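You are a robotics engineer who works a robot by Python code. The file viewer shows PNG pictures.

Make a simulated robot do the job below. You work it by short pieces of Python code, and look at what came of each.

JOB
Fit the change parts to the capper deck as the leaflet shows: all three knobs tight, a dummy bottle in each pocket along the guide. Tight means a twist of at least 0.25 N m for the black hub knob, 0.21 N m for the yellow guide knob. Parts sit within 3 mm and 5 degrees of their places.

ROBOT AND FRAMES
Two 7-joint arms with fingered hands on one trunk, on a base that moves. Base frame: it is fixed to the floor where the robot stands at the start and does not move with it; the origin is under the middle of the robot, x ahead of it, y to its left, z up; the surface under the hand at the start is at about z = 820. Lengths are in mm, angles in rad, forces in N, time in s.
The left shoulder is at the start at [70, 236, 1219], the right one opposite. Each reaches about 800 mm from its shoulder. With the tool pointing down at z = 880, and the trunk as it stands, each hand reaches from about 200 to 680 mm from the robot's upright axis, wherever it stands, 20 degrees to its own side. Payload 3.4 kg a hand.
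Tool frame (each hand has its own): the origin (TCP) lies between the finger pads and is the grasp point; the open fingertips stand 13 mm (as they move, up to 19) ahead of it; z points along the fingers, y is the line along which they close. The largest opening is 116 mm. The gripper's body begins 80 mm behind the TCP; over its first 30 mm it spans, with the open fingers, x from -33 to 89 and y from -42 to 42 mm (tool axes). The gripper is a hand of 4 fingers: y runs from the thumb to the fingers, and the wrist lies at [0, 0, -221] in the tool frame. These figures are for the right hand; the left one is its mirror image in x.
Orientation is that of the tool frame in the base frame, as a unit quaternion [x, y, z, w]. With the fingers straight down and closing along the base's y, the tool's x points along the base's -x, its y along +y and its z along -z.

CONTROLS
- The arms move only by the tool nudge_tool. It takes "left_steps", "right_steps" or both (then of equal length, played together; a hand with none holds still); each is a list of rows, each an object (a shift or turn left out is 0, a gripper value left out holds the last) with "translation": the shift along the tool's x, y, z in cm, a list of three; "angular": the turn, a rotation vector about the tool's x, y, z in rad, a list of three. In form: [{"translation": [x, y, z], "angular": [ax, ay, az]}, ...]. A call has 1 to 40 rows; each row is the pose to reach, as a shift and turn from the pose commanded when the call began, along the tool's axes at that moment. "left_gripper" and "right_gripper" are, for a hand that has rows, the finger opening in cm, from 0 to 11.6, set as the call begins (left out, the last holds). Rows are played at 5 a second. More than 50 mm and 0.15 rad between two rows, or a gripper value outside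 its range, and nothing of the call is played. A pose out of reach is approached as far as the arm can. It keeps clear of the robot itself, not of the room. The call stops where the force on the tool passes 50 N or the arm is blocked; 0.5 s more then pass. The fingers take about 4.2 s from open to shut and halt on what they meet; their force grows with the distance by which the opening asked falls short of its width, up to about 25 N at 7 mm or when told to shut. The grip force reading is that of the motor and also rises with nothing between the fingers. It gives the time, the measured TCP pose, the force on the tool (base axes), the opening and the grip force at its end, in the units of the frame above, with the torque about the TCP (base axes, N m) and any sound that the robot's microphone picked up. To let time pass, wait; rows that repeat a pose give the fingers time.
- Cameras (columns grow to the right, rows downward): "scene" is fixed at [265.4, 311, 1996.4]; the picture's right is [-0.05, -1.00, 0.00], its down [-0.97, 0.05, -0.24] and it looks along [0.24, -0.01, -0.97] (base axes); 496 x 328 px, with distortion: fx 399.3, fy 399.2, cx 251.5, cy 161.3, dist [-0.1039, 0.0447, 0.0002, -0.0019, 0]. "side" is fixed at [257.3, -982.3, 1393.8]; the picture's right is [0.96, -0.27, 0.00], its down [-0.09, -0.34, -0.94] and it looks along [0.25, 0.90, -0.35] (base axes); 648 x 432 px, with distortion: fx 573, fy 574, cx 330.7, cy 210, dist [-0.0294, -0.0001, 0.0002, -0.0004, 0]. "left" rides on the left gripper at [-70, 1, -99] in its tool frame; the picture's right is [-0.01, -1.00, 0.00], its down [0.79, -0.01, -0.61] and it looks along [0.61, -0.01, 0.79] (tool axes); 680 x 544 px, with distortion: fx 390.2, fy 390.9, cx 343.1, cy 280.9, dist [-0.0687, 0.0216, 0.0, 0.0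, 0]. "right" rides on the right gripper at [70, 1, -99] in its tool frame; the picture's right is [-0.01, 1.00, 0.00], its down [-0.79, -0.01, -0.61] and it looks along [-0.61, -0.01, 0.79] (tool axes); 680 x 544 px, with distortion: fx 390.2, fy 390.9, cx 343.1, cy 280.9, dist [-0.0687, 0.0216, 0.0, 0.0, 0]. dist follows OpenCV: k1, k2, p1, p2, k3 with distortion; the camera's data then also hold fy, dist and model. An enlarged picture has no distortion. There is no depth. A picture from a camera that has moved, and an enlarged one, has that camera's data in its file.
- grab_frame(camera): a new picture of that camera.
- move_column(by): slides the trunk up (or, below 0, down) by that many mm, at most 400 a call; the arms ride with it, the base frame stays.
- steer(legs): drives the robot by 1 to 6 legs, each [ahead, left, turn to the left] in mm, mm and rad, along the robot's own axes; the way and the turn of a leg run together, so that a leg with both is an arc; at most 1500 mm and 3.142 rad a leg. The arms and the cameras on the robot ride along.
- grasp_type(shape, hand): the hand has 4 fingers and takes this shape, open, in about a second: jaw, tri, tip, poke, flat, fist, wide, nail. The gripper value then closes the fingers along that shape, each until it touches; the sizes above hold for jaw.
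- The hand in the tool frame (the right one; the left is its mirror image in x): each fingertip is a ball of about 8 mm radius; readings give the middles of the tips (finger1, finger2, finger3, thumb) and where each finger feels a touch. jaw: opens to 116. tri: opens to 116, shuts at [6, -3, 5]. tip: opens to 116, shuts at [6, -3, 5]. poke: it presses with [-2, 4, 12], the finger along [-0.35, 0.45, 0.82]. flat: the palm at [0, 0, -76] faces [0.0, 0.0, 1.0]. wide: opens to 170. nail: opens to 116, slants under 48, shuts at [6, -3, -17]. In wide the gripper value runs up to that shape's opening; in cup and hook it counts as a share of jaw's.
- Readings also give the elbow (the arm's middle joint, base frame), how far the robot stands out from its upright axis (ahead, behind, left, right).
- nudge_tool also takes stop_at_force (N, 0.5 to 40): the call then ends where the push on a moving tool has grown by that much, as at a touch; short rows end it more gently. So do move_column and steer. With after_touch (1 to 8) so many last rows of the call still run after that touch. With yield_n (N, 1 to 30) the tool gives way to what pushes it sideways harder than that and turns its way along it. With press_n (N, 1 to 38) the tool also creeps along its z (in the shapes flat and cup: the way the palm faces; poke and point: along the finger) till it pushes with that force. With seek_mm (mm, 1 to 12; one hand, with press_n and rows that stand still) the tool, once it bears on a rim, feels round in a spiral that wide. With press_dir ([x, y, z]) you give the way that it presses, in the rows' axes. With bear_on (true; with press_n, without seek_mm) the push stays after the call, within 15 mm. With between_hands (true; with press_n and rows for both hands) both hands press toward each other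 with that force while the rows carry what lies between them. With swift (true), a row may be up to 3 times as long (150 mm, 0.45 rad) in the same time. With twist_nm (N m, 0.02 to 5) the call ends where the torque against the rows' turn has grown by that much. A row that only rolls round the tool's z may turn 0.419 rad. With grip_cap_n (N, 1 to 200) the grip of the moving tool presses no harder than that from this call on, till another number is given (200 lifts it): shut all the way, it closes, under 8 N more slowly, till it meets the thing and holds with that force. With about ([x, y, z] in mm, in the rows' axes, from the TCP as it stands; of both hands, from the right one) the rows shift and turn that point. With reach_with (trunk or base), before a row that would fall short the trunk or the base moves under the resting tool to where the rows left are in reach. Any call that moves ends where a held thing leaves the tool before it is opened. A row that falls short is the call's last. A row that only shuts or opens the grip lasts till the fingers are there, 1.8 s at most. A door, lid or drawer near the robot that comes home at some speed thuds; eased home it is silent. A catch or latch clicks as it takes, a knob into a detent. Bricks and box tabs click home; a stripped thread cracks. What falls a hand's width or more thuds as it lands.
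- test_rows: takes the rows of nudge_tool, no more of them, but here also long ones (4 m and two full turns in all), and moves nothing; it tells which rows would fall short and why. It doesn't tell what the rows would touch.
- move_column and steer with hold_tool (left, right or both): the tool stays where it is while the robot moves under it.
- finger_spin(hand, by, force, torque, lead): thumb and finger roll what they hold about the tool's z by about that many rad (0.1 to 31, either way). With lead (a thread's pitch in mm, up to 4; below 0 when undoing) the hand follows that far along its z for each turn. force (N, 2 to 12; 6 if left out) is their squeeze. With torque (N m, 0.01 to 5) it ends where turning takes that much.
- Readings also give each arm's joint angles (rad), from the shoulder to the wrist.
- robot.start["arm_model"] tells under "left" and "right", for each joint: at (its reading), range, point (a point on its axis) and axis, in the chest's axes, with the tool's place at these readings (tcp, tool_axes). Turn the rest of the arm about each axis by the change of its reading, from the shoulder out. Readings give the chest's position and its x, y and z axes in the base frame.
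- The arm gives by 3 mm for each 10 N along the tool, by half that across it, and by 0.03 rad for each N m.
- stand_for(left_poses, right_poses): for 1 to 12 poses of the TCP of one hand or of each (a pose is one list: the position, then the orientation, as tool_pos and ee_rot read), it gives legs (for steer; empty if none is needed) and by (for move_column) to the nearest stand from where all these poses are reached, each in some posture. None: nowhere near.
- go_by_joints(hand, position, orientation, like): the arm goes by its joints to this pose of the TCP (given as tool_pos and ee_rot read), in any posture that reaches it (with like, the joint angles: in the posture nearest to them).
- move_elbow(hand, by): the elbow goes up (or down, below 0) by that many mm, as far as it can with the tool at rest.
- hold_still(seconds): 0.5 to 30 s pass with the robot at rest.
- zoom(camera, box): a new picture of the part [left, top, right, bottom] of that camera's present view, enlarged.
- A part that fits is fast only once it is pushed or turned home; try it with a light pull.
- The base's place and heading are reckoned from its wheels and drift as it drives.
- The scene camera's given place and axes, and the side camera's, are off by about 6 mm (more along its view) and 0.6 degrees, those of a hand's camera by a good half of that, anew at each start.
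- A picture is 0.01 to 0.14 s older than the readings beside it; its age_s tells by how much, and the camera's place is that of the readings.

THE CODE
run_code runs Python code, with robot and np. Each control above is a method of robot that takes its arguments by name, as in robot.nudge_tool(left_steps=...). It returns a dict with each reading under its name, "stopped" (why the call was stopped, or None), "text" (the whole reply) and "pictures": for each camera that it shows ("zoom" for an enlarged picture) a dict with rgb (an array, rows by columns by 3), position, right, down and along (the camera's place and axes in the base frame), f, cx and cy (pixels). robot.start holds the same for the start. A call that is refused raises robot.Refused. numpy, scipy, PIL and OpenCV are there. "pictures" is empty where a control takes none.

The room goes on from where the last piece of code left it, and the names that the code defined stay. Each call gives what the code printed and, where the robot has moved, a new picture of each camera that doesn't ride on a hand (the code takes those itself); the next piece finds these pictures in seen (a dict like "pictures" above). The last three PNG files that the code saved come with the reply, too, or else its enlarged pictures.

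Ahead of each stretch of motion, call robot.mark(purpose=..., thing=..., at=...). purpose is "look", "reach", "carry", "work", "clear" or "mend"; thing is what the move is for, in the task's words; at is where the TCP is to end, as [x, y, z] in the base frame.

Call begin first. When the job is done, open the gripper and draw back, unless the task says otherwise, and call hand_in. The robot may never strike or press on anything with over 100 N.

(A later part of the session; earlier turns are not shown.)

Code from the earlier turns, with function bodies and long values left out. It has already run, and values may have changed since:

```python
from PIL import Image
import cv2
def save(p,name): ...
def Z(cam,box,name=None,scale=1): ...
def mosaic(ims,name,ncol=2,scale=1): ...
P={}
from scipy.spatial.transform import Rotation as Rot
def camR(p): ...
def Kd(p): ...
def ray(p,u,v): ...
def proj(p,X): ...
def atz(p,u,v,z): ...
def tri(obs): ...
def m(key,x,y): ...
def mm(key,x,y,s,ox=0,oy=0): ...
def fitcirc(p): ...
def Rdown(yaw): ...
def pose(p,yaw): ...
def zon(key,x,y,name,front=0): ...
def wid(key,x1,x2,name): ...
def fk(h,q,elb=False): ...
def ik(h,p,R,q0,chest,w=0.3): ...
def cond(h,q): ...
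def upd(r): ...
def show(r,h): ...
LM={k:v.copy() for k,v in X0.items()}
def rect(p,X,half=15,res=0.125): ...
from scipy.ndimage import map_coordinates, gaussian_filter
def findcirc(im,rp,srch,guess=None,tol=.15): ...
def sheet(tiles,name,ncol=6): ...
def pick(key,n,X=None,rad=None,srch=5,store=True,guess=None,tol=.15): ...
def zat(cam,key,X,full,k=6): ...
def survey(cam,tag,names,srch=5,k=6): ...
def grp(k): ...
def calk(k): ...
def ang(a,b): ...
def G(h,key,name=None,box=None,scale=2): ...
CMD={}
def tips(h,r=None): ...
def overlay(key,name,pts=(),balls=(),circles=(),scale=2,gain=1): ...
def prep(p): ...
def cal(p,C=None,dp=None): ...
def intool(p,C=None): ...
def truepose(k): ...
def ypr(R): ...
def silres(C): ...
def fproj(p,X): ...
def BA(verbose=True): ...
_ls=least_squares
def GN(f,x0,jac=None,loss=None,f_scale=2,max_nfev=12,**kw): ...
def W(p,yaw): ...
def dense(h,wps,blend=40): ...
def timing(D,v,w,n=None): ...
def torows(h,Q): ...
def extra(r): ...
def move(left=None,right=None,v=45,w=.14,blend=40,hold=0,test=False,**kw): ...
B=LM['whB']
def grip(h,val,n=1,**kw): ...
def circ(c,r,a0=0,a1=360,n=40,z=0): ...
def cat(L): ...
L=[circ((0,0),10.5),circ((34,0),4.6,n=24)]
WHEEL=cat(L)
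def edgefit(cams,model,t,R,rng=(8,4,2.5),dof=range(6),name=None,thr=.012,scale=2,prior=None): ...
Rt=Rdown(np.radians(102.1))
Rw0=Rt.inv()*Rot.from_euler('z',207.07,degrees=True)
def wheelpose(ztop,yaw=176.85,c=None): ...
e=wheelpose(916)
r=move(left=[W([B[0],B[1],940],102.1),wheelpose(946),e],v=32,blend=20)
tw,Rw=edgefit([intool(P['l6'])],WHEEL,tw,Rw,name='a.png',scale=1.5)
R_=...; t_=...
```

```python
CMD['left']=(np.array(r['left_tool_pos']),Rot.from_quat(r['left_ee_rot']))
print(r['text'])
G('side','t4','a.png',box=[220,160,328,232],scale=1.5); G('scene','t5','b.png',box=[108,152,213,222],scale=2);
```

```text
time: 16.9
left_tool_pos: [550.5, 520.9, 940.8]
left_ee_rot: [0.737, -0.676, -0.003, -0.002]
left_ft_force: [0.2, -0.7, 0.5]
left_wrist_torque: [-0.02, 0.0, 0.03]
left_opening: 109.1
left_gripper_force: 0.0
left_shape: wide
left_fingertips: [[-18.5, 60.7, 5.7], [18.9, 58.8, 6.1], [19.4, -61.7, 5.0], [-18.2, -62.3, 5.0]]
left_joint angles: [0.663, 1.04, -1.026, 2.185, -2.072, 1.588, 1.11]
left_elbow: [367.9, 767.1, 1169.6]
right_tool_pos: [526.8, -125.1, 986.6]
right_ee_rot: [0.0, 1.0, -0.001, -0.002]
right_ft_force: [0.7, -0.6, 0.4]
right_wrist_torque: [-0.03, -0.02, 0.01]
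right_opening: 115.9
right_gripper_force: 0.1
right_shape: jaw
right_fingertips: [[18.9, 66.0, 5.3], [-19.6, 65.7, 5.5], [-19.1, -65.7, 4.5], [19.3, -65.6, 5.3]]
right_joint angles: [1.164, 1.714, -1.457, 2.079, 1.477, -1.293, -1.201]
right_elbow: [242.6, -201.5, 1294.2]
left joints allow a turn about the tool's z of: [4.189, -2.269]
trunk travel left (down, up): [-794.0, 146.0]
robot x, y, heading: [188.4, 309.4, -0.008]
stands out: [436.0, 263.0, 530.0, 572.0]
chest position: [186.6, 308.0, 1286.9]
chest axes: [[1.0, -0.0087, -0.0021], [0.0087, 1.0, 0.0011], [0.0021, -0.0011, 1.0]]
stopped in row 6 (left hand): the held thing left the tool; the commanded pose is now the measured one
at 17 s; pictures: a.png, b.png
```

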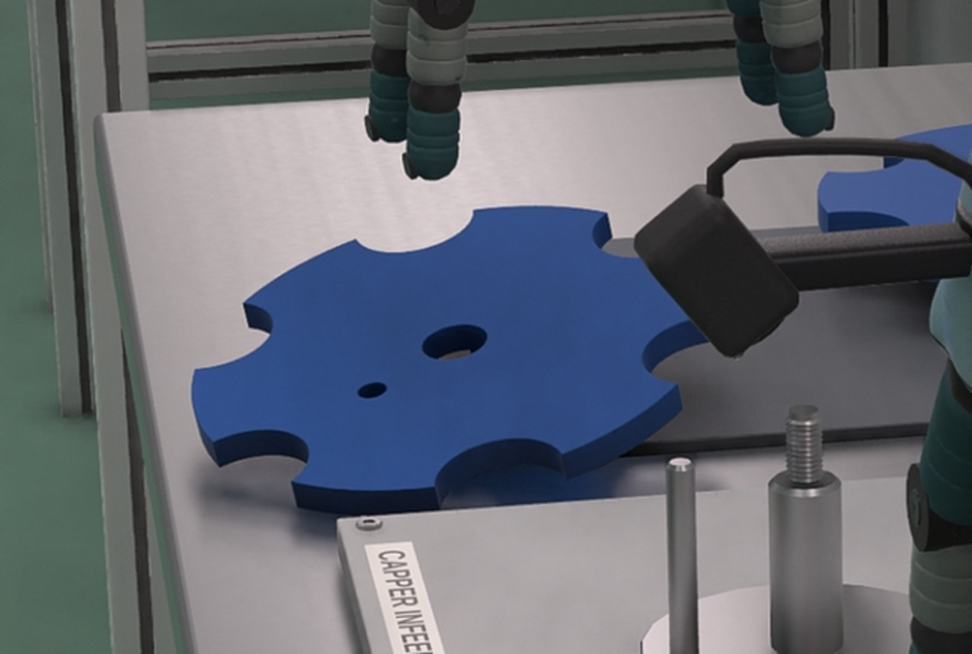

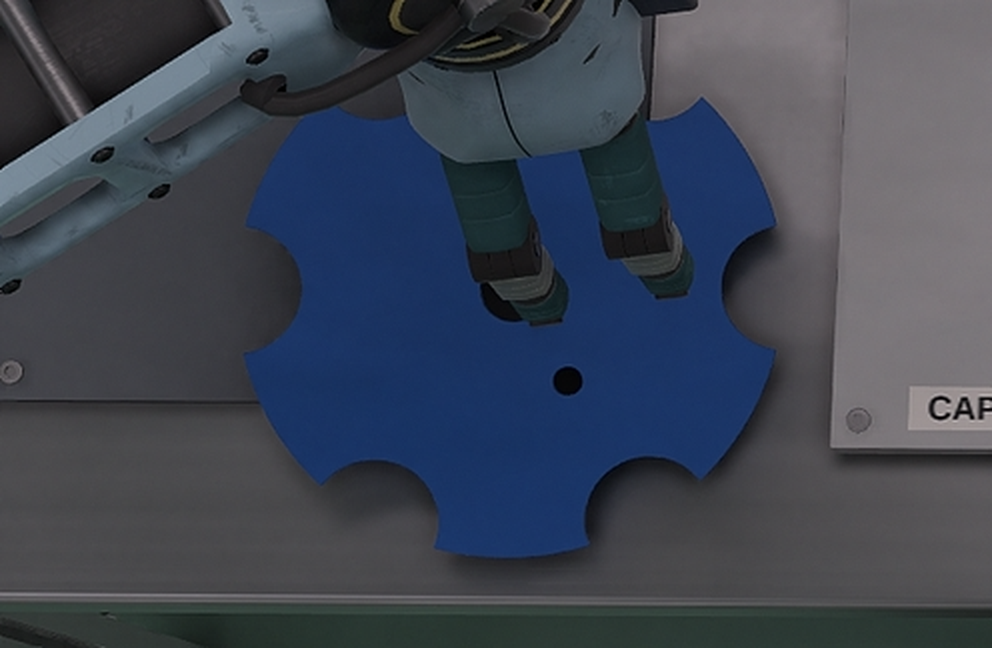

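```python
T=survey('left','l6',['deckNL','pin','postL'],4,k=4); sheet(T,'a.png'); BA(['hub','pin'])
def cor(a): return np.array([85*np.cos(np.radians(a)),85*np.sin(np.radians(a)),0])
pts=[('t5',2,(568,381),[34,0,0]),('t5',2,(699,479),cor(13.6)),('t5',2,(589,545),cor(-13.6)),('t5',2,(435,548),cor(-46.4)),('t5',2,(244,353),cor(-106.4)),('t5',2,(776,224),cor(73.6)),('t5',2,(702,97),cor(106.4)),
('t4',1.5,(372,390),[34,0,0]),('t4',1.5,(454,341),[0,0,0]),('t4',1.5,(292,482),cor(13.6)),('t4',1.5,(436,488),cor(46.4)),('l6',1.5,(301,133),[34,0,0]),('l6',1.5,(388,90),[0,0,0])]
def f(x): 
    R=Rot.from_rotvec(x[3:]); return np.concatenate([proj(calk(k),R.apply(M)+x[:3])[0]-((np.array(u)+.5)/s-.5) for k,s,u,M in pts])
s=_ls(f,np.r_[500,560,855,Rot.from_euler('z',208,degrees=True).as_rotvec()]); print(abs(s.fun).max())
tB,RB=edgefit([calk('t4'),calk('t5'),calk('l6')],WHEEL,s.x[:3],Rot.from_rotvec(s.x[3:]),rng=(3,2),name='b.png',scale=1)
print(tB,RB.as_euler('ZYX',degrees=True),RB.apply([0,0,1]),np.degrees(np.arccos(RB.apply([0,0,1])[2])))
for a in range(0,360,30): print(a,RB.apply(cor(a)*(1 if a%60 else 65/85)+[0,0,-10])+tB)
print({k:LM[k] for k in ['deckNL','LtrayNL','whB','whA']})
```

```text
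rms 0.63 [('r0b', 'b3', 2.5), ('D1_b3', 'b3', 1.7), ('s1', 'postR', 1.4)]
left [ 1.26  1.26 -1.59] [-3.82 -2.91 -1.07] sd [0.39 0.45 0.67]
right [ 2.14  0.14 -1.01] [ 1.13 -0.51  2.4 ] sd [0.38 0.47 0.69]
hub [562.73 298.03 914.87] [0.63 0.68 0.87]
pin [528.71 299.83 902.51] [0.64 0.71 0.89]
0.8558075171136537
edgefit n 631 inl 586 med 0.21
[509.96 561.19 850.89] [-152.04   14.1    -3.36] [-0.19 -0.17  0.97] 14.490586385638249
0 [456.15 533.29 825.37]
30 [469.2  492.18 820.86]
60 [511.05 498.81 830.09]
90 [552.69 488.47 836.38]
120 [566.73 528.37 845.93]
150 [595.32 559.13 856.73]
180 [567.51 592.41 857.05]
210 [554.46 633.51 861.56]
240 [512.61 626.89 852.33]
270 [470.97 637.23 846.04]
300 [456.93 597.33 836.49]
330 [428.34 566.56 825.69]
{'deckNL': array([465.24, 454.82, 833.6 ]), 'LtrayNL': array([495.99, 728.88, 826.15]), 'whB': array([543.88, 593.42, 855.18]), 'whA': array([738.4 , 653.87, 854.85])}
at 17 s; pictures: a.png, b.png
```

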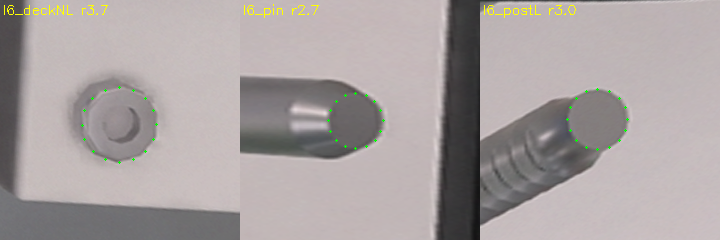

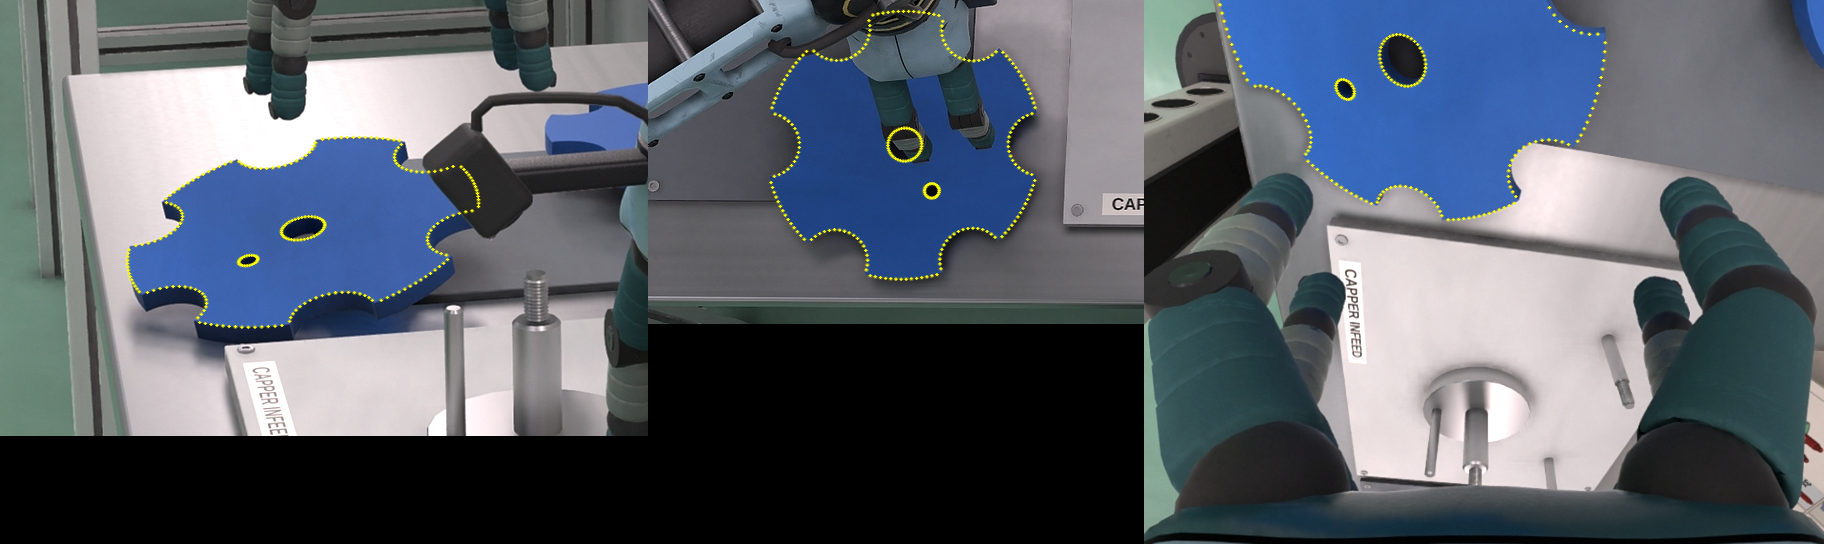

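```python
def wheelgrasp(t,R,pocket,outer=True,tilt=4,xw=59,depth=7):
    ex=Rot.from_euler('z',pocket,degrees=True).apply([1,0,0]); ez=np.array([0,0,1.]); a=np.radians(tilt)
    u=ex*np.cos(a)+ez*np.sin(a); z=-(ez*np.cos(a)-ex*np.sin(a)); x=-u if outer else u
    Rg=Rot.from_matrix(np.c_[x,np.cross(z,x),z]); first=ex*(xw-19)-ez*depth
    return (t+R.apply(first+19*u-5.5*z),R*Rg)
g=wheelgrasp(tB,RB,240); n=RB.apply([0,0,1]); print(g[0],ypr(g[1]))
o,R=truepose('l6'); CMD['left']=(o,R); print(o,ypr(R))
robot.mark(purpose='mend',thing='lower star wheel',at=[float(x) for x in g[0]])
r=move(left=[(g[0]+45*n,g[1]),g],v=35,w=.1,blend=20,left_gripper=12.6,grip_cap_n=200); print(r['left_fingertips'])
G('left','l7'); tw,Rw=edgefit([intool(P['l7'])],WHEEL,g[1].inv().apply(tB-g[0]),g[1].inv()*RB,name='a.png',scale=1.5)
print(tw,g[1].inv().apply(tB-g[0]),np.degrees((Rw*(g[1].inv()*RB).inv()).as_rotvec()))
def tipsw(r,pocket): return (Rot.from_euler('z',-pocket,degrees=True)*Rw.inv()).apply(np.array(r['left_fingertips'])-tw)
print(tipsw(r,240))
```

```text
[510.7  618.92 860.73] [ 90.06 -13.78 -10.84]
[550.62 520.07 940.24] [94.87 -0.31  0.11]
t 19.0 left pos [509.1 620.4 859.1] ypr [ 89.85 -13.64 -11.01] F [-0.6, -0.3, 0.0] T [-0.01, -0.01, 0.04] open 125.4 gf 0.1 stopped None
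   left joints allow a turn about the tool's z of: [4.189, -1.92]
[[-19.1, 71.5, 1.5], [19.6, 70.9, 1.3], [18.4, -70.7, 2.3], [-18.6, -70.1, 2.1]]
edgefit n 230 inl 196 med 0.28
[58.76 -1.43 -5.39] [58.41 -0.   -4.27] [-0.48 -0.59 -0.04]
[[ 78.23  72.81  -2.86]
 [ 39.58  72.24  -4.96]
 [ 40.66 -69.36  -4.71]
 [ 77.58 -68.79  -2.31]]
at 19 s; pictures: scene, side, a.png
```

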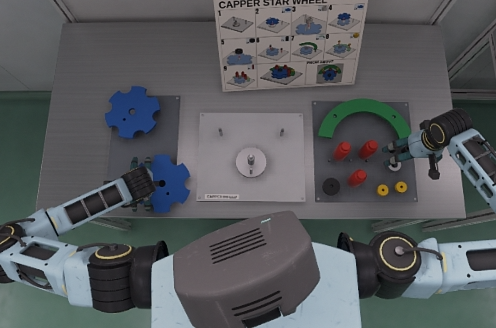

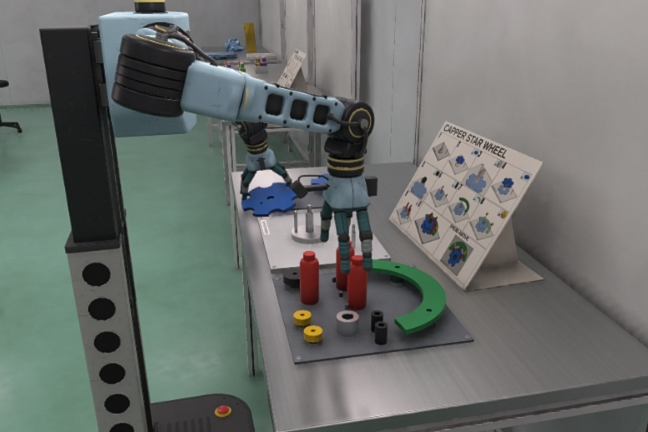

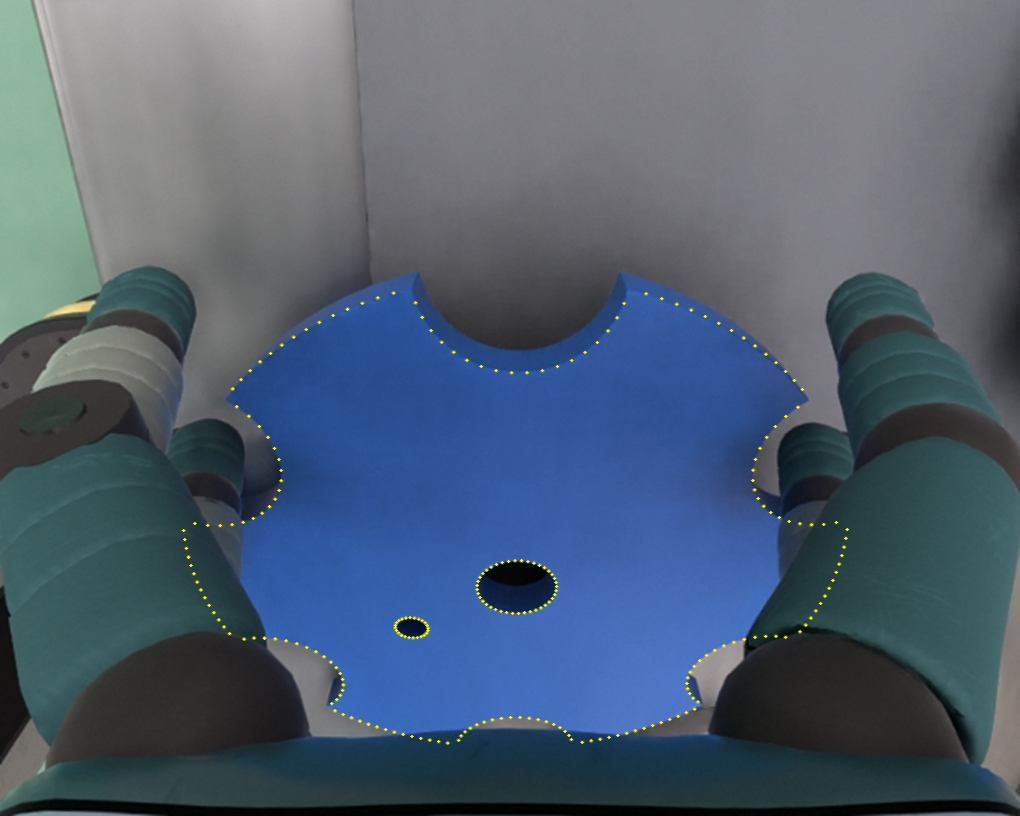

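```python
r=grip('left',6.4,n=4)
G('left','l8'); tw,Rw=edgefit([intool(P['l8'])],WHEEL,tw,Rw,rng=(12,6,3,2),name='a.png',scale=1.5)
print(tw,np.degrees((Rw*(g[1].inv()*RB).inv()).as_rotvec())); print(tipsw(r,240))
G('side','t4','b.png',box=[220,150,328,222],scale=1.5);
```

```text
t 21.6 left pos [509.3 620.2 859. ] ypr [ 89.86 -13.72 -11.1 ] F [0.1, -0.3, 0.7] T [0.04, 0.0, -0.01] open 69.9 gf 23.6 stopped None
[[-19.3, 28.9, 4.1], [19.0, 61.3, 5.5], [18.6, -59.6, 4.9], [-19.0, -35.0, 4.3]]
   left_mean force: [-0.13, 0.01, 0.06]
   left_touch: [[-13.7, 28.1, 2.6], [15.7, 56.1, -1.1], [16.9, -52.4, -1.1], [-12.2, -32.0, 4.2]]
   right_mean force: [-0.07, -0.12, 0.11]
   left joints allow a turn about the tool's z of: [4.189, -1.92]
edgefit n 99 inl 50 med 0.79
[60.86 -0.84 -7.04] [-0.11  0.37  0.16]
[[ 80.69  29.95  -5.06]
 [ 42.53  62.24  -9.44]
 [ 43.2  -58.66  -8.56]
 [ 80.58 -33.96  -5.15]]
at 22 s; pictures: scene, side, a.png, b.png
```

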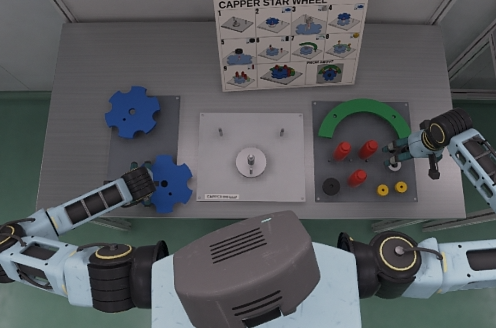

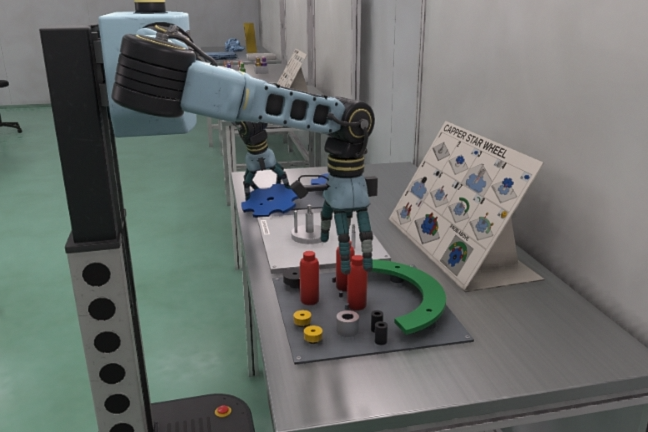

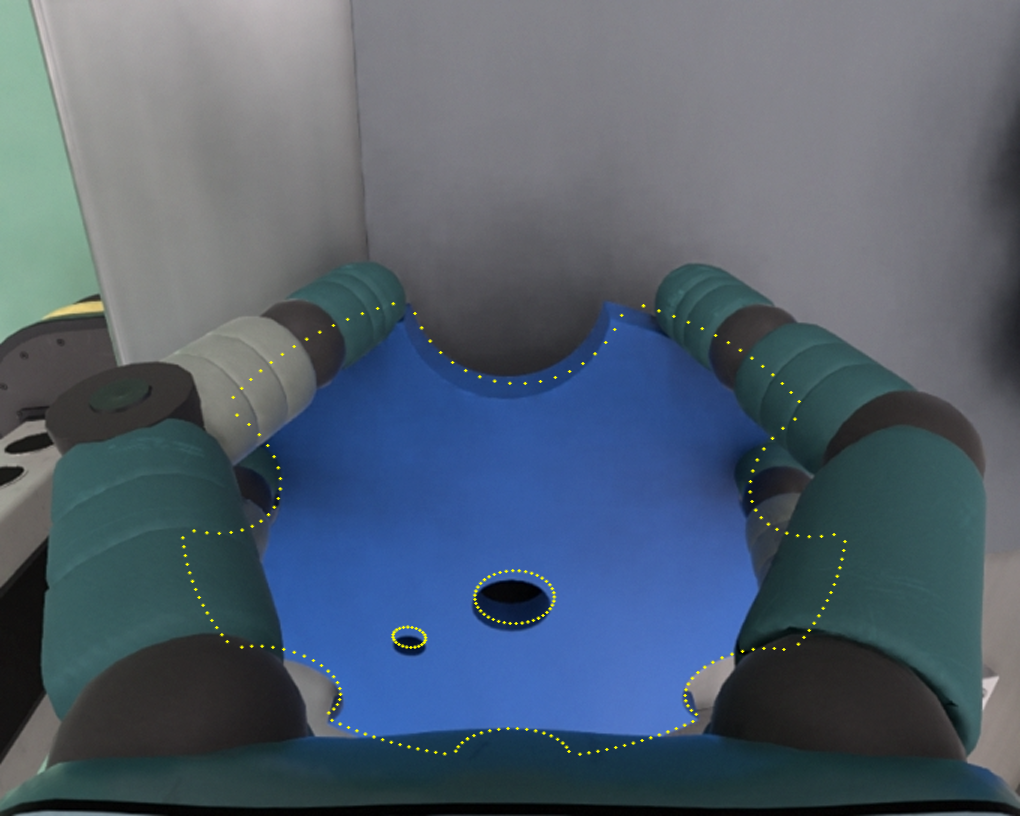

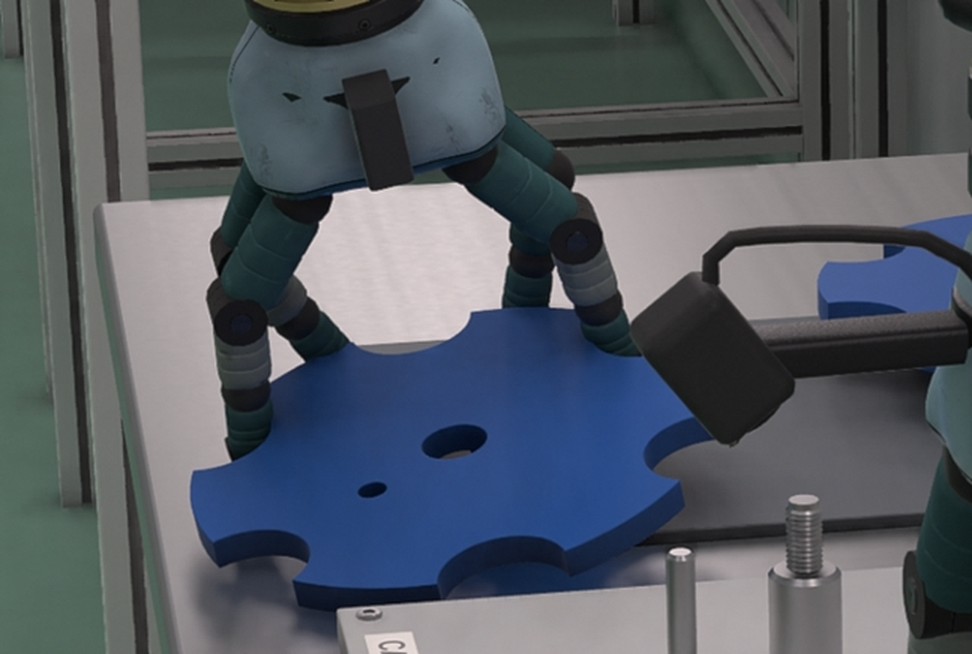

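```python
tw,Rw=edgefit([intool(P['l8'])],WHEEL,[66,-.5,-5.8],g[1].inv()*RB,rng=(5,3,2),name='a.png',scale=1.5)
print(tw,np.degrees((Rw*(g[1].inv()*RB).inv()).as_rotvec())); print(tipsw(r,240))
G('side','t4',box=[236,160,308,208]); overlay('t4','b.png',balls=[(t,8) for t in tips('left')],gain=1.6);
```

```text
edgefit n 173 inl 140 med 0.35
[65.06 -0.02 -6.61] [-0.61  0.49 -0.71]
[[ 85.31  27.76  -4.34]
 [ 47.67  60.62  -9.05]
 [ 46.43 -60.27  -7.25]
 [ 84.19 -36.13  -3.95]]
at 22 s; pictures: a.png, b.png
```

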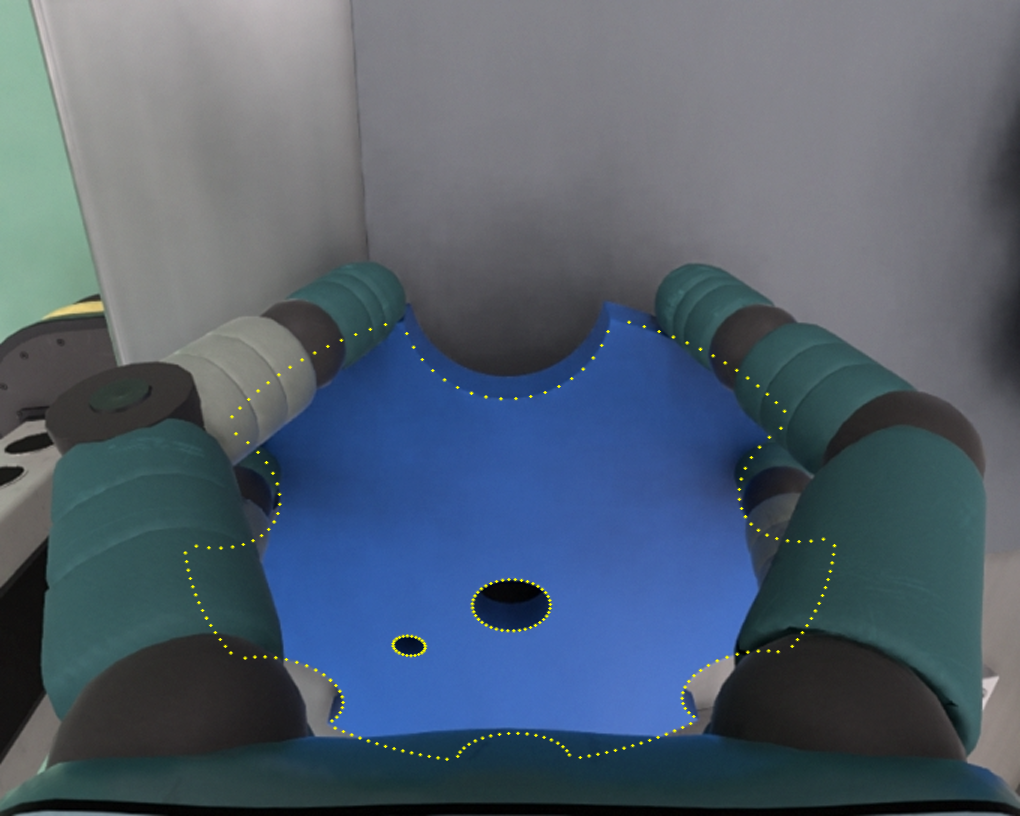

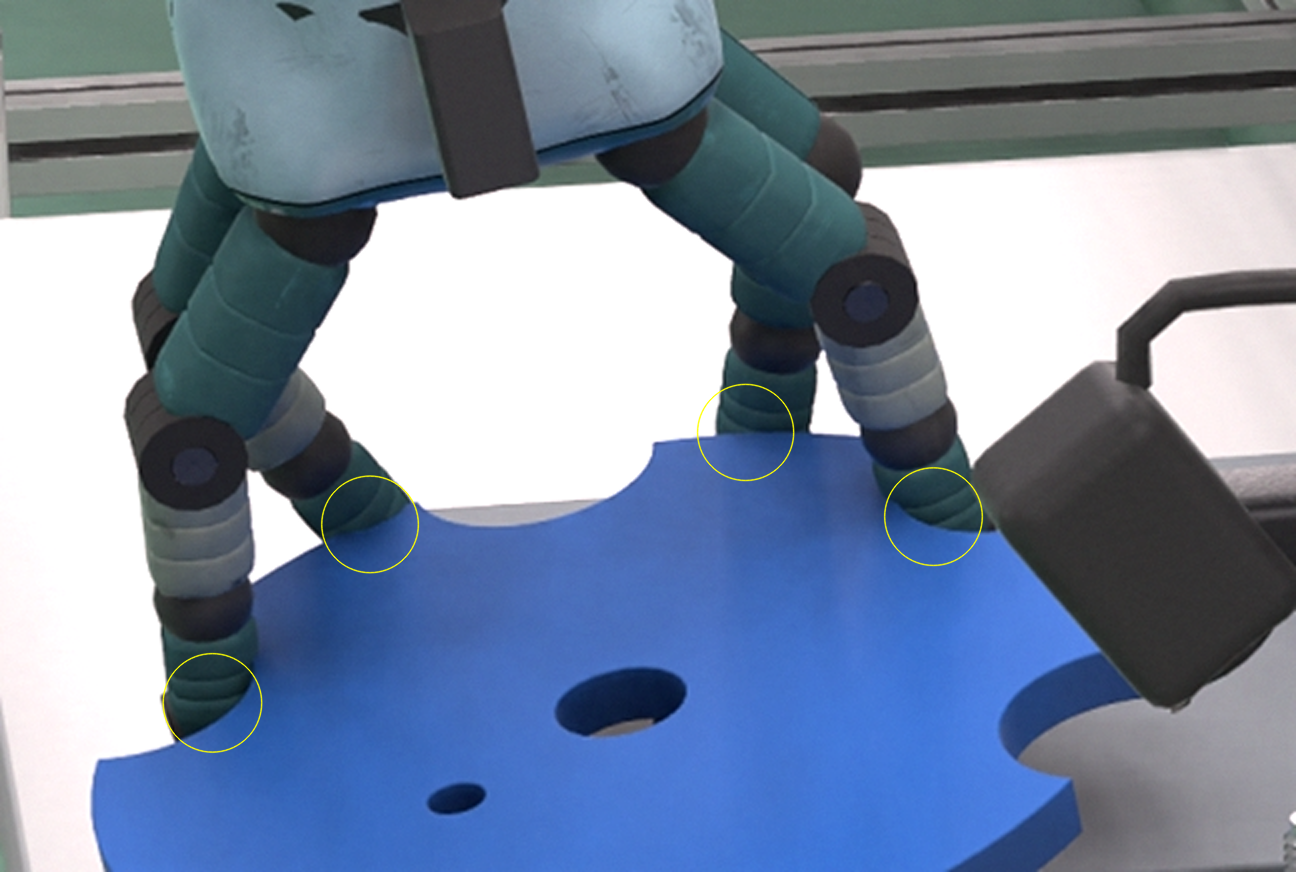

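```python
tw0,Rw0=tw,Rw
r=move(left=[(g[0]+[0,0,12],g[1])],v=3); print(r['left_fingertips'])
G('left','l9'); tw,Rw=edgefit([intool(P['l9'])],WHEEL,tw,Rw,rng=(5,3,2),name='a.png',scale=1.5)
print(tw,np.degrees((Rw*Rw0.inv()).as_rotvec())); print(tipsw(r,240))
```

```text
t 23.7 left pos [510.1 618.6 873. ] ypr [ 89.88 -13.88 -11.1 ] F [-0.2, -0.5, -1.6] T [0.12, 0.03, -0.02] open 71.0 gf 12.8 stopped None
   left_touch: [[-13.4, 29.7, 2.3], [15.3, 56.0, -1.2], [16.1, -53.7, -0.7], [-11.9, -33.3, 3.5]]
   left joints allow a turn about the tool's z of: [4.189, -1.92]
[[-19.3, 28.9, 4.1], [19.0, 61.3, 5.5], [18.6, -59.6, 4.9], [-18.7, -36.1, 4.6]]
edgefit n 189 inl 155 med 0.38
[66.07 -0.34 -4.01] [-0.03 -1.54  0.11]
[[ 86.    28.24  -4.  ]
 [ 48.19  61.03  -7.71]
 [ 47.2  -59.85  -5.84]
 [ 84.69 -36.75  -3.86]]
at 24 s; pictures: scene, side, a.png
```

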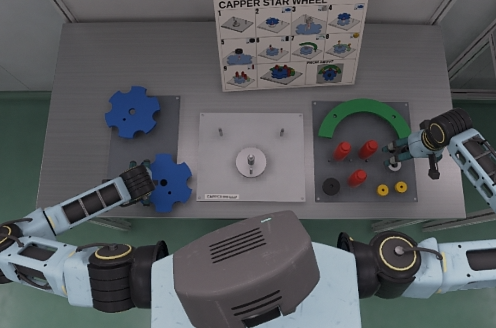

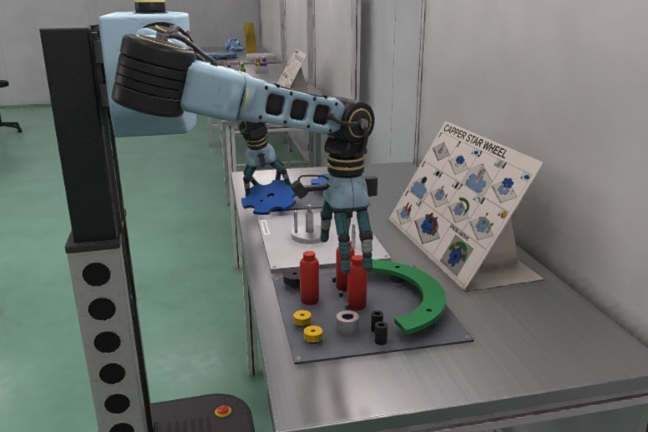

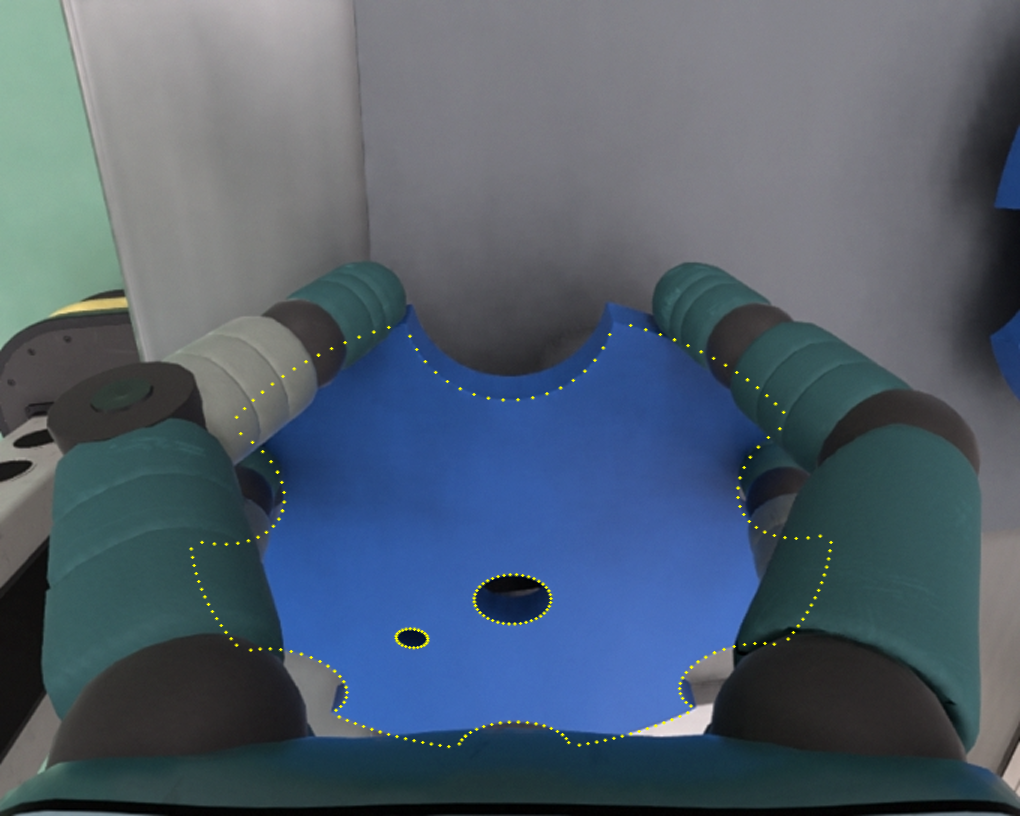

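```python
tw0,Rw0=tw,Rw
Rl=Rot.from_euler('z',205,degrees=True)*Rw.inv()
r=move(left=[(g[0]+[8,4,14],Rl)],v=6,w=.06); print(r['left_fingertips'])
G('left','l9'); tw,Rw=edgefit([intool(P['l9'])],WHEEL,tw,Rw,rng=(5,3,2),name='a.png',scale=1.5)
print(tw,np.degrees((Rw*Rw0.inv()).as_rotvec())); print(tipsw(r,240))
```

```text
t 25.7 left pos [519.3 623.7 874.4] ypr [84.59 -2.63 -0.85] F [0.1, 0.2, -1.4] T [0.12, 0.01, -0.01] open 67.0 gf 6.2 stopped None
   left_touch: [[-13.2, 27.1, 3.1], [16.3, 55.5, -1.2], [16.0, -55.6, -1.2], [-13.5, -31.0, 2.9]]
   left joints allow a turn about the tool's z of: [3.84, -2.269]
[[-18.9, 29.1, 4.1], [19.3, 59.9, 4.9], [19.4, -60.9, 4.7], [-19.0, -32.0, 4.1]]
edgefit n 198 inl 161 med 0.24
[65.68 -1.31 -3.18] [ 0.03 -1.35  0.14]
[[ 85.01  29.62  -5.22]
 [ 47.12  60.73  -7.39]
 [ 45.95 -60.06  -5.99]
 [ 84.57 -31.48  -4.6 ]]
at 26 s; pictures: scene, side, a.png
```

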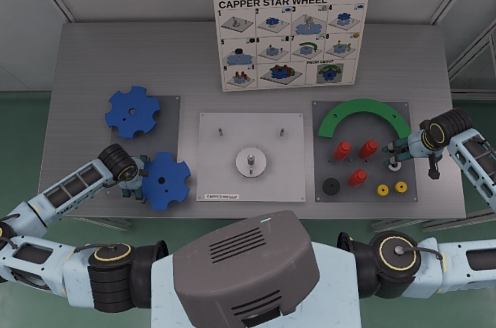

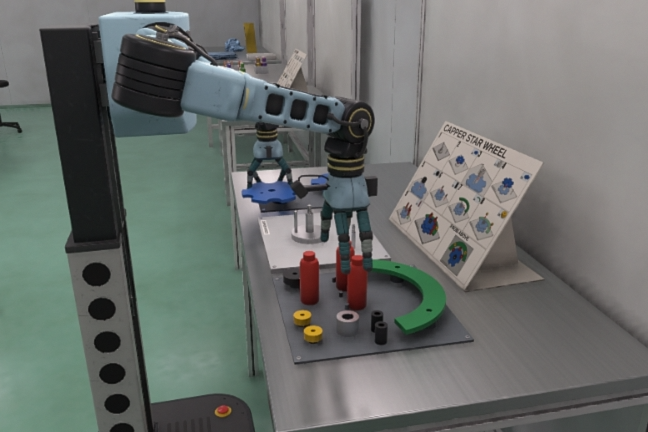

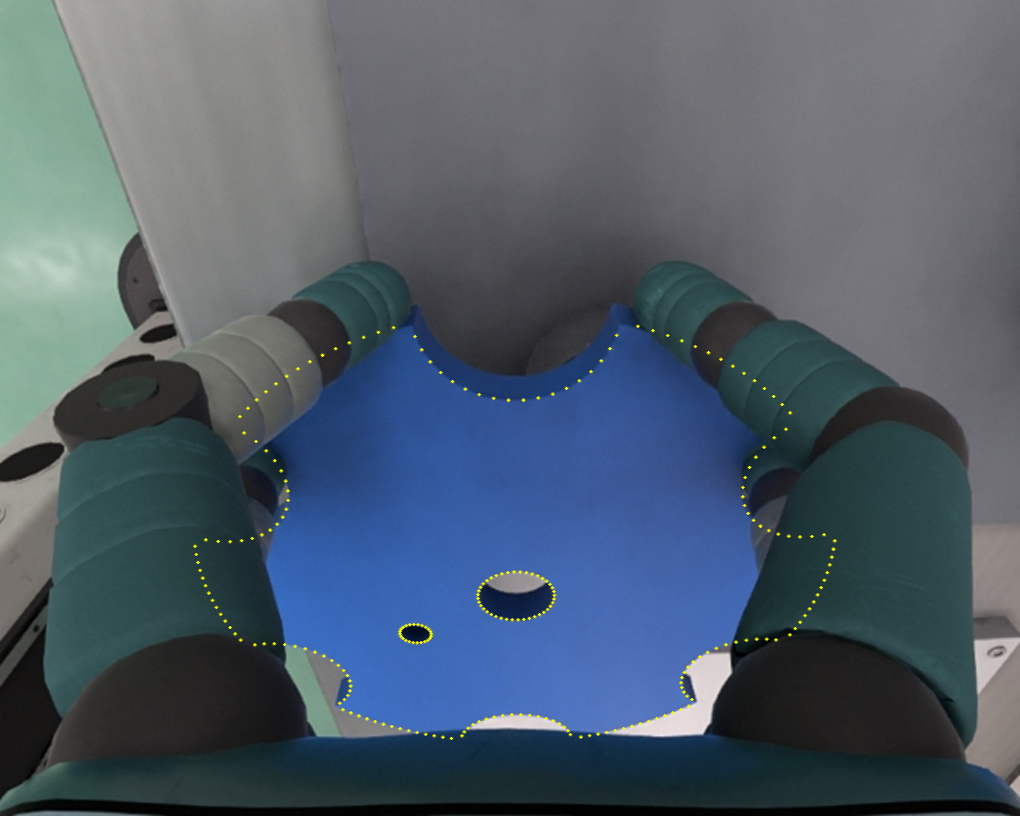

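```python
def wheelpose(ztop,yaw=176.85,c=None,lean=(0,0)):
    c=LM['hub'][:2] if c is None else c
    R=Rot.from_euler('z',yaw,degrees=True)*Rw.inv()*Rot.from_rotvec(np.radians([lean[0],lean[1],0])); return (np.r_[c,ztop]-R.apply(tw),R)
RAMP=[3,3.5]
def timing(D,v,w,n=None):
    d=np.maximum(np.linalg.norm(np.diff(D[:,:3],axis=0),axis=1)/v,np.linalg.norm(np.diff(D[:,3:],axis=0),axis=1)/w)+1e-9; s=np.r_[0,np.cumsum(d)]
    prof=lambda n:np.array([min(1,(i+1)/RAMP[0],(n-i)/RAMP[1]) for i in range(n)])
    if n is None:
        n=1
        while prof(n).sum()<s[-1]: n+=1
        return n
    u=np.cumsum(prof(n)); u=u/u[-1]*s[-1]; return np.array([np.interp(u,s,D[:,k]) for k in range(6)]).T
RAMP[:]=[5,5]
tw0,Rw0=tw,Rw
e=wheelpose(935,lean=(0,.7)); print(e[0],ypr(e[1]))
robot.mark(purpose='carry',thing='lower star wheel',at=[float(e[0][0]),float(e[0][1]),853])
p,R=CMD['left']
r=move(left=[(np.r_[p[:2]+[14,-55],936],R*Rot.from_rotvec([0,.03,0])),e],v=20,w=.06,blend=30); print(r['left_fingertips'])
G('left','l10'); tw,Rw=edgefit([intool(P['l10'])],WHEEL,tw,Rw,rng=(6,3,2),name='a.png',scale=1.5)
print(tw,np.degrees((Rw*Rw0.inv()).as_rotvec())); print(tipsw(r,240))
def wheelworld(name='b.png'):
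    G('side','t4',box=[256,170,364,242]); G('scene','t5',box=[200,122,305,192])
    t_,R_=edgefit([calk('t4'),calk('t5')],WHEEL,CMD['left'][0]+CMD['left'][1].apply(tw),CMD['left'][1]*Rw,rng=(5,3,2),name=name,scale=1.5); print('world',t_,R_.as_euler('ZYX',degrees=True),LM['hub']); return t_,R_
if not r['stopped']: t_,R_=wheelworld()
```

```text
[598.07 353.45 932.84] [56.36 -0.9  -0.57]
t 30.3 left pos [595.8 353.1 932.5] ypr [56.21 -0.84 -1.1 ] F [0.5, 0.0, -2.5] T [0.08, -0.03, 0.0] open 66.4 gf 9.3 stopped None
   left_touch: [[-13.4, 25.8, 3.0], [16.2, 54.2, -0.9], [17.3, -55.6, -0.4], [-12.5, -31.0, 2.1]]
   left joints allow a turn about the tool's z of: [3.84, -2.793]
[[-18.9, 29.1, 4.1], [19.1, 58.7, 4.8], [19.4, -60.9, 4.7], [-19.0, -32.0, 4.1]]
edgefit n 193 inl 173 med 0.24
[65.98 -1.41 -1.7 ] [-0.07 -1.24 -0.11]
[[ 85.24  29.53  -5.6 ]
 [ 47.57  59.53  -6.87]
 [ 45.97 -60.06  -5.44]
 [ 84.68 -31.56  -4.91]]
edgefit n 370 inl 295 med 0.27
world [562.08 297.27 934.57] [176.97   0.58  -0.37] [562.73 298.03 914.87]
at 30 s; pictures: scene, side, a.png, b.png
```

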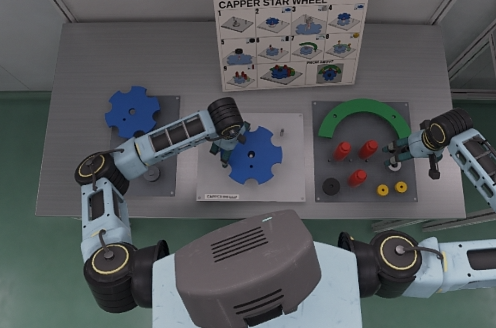

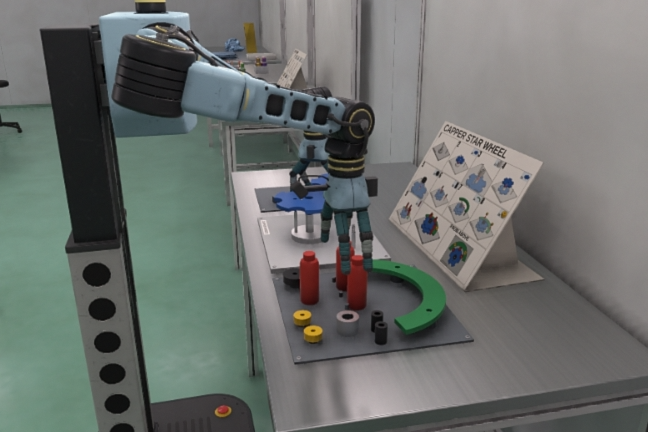

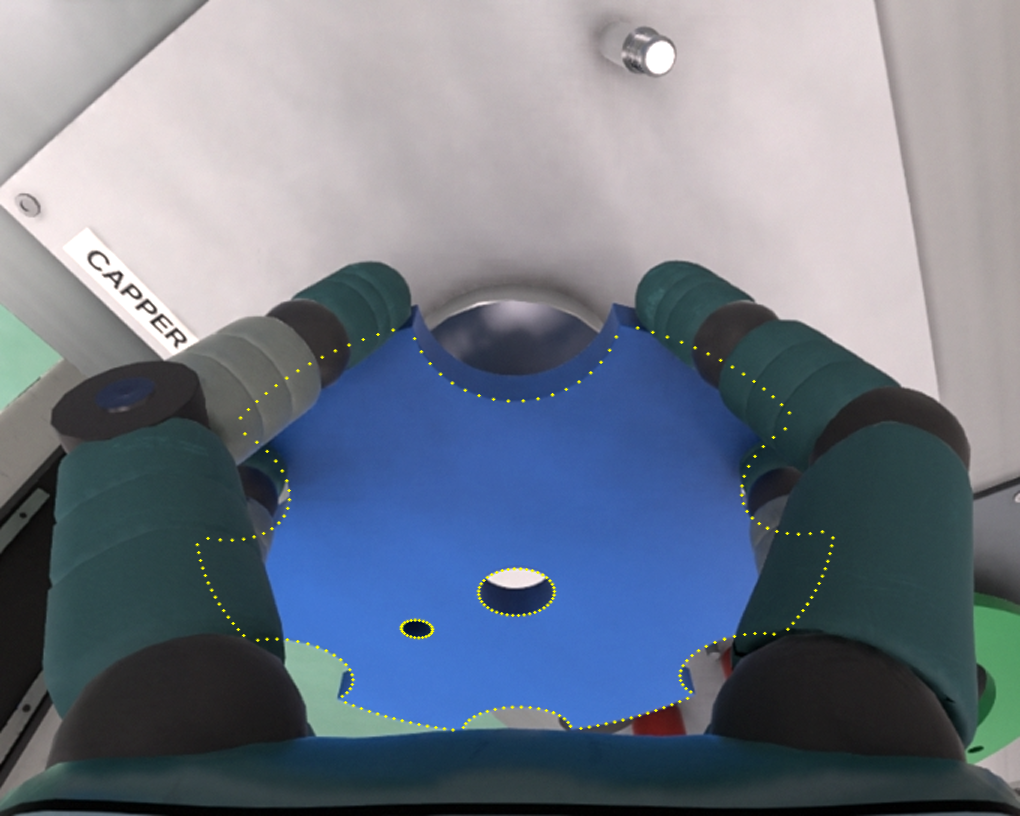

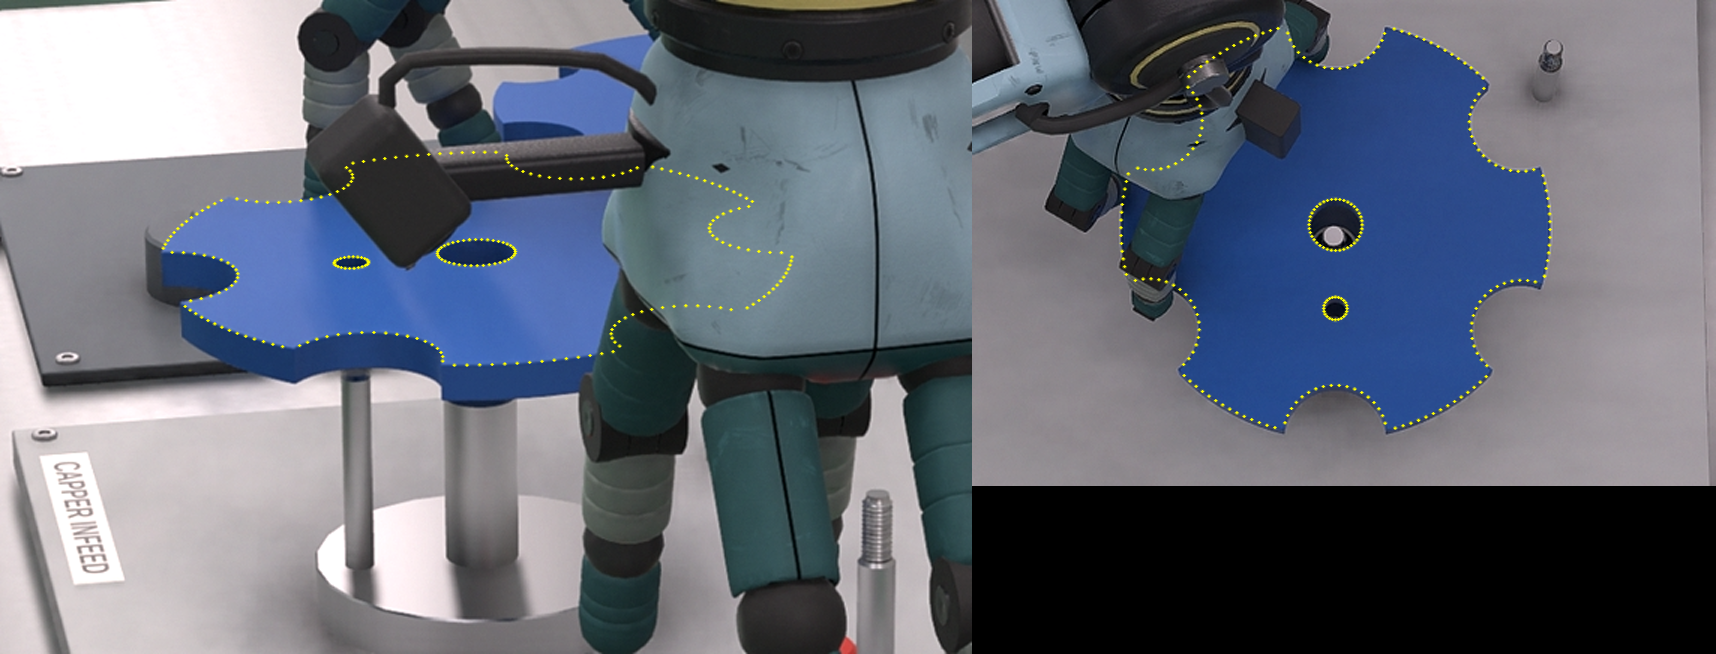

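```python
RAMP[:]=[3,3.5]
def corrected(h,t_,R_,tt,Rt):
    p,R=CMD[h]; Q=Rt*R_.inv(); return (np.array(tt)+Q.apply(p-t_),Q*R)
Rz=lambda d:Rot.from_euler('z',d,degrees=True)
r=move(left=[corrected('left',t_,R_,[*LM['hub'][:2],915.5],Rz(176.9))],v=10)
G('left','l10'); tw,Rw=edgefit([intool(P['l10'])],WHEEL,tw,Rw,rng=(6,3,2)); print(tw)
t_,R_=wheelworld(); print('pinhole',t_+R_.apply([34,0,0]),LM['pin'])
```

```text
t 32.5 left pos [597.  354.7 913.1] ypr [56.21 -0.45 -0.37] F [0.8, -0.4, -2.0] T [0.11, -0.06, 0.0] open 66.4 gf 9.5 stopped None
   left_touch: [[-12.2, 25.8, 4.0], [15.9, 54.2, -1.3], [16.9, -54.7, -0.3], [-12.7, -31.0, 1.9]]
   left joints allow a turn about the tool's z of: [3.665, -2.793]
edgefit n 195 inl 165 med 0.23
[66.28 -1.35 -1.45]
edgefit n 384 inl 311 med 0.27
world [563.13 298.58 914.74] [176.94  -0.37  -0.32] [562.73 298.03 914.87]
pinhole [529.18 300.39 914.95] [528.71 299.83 902.51]
at 32 s; pictures: scene, side, b.png
```

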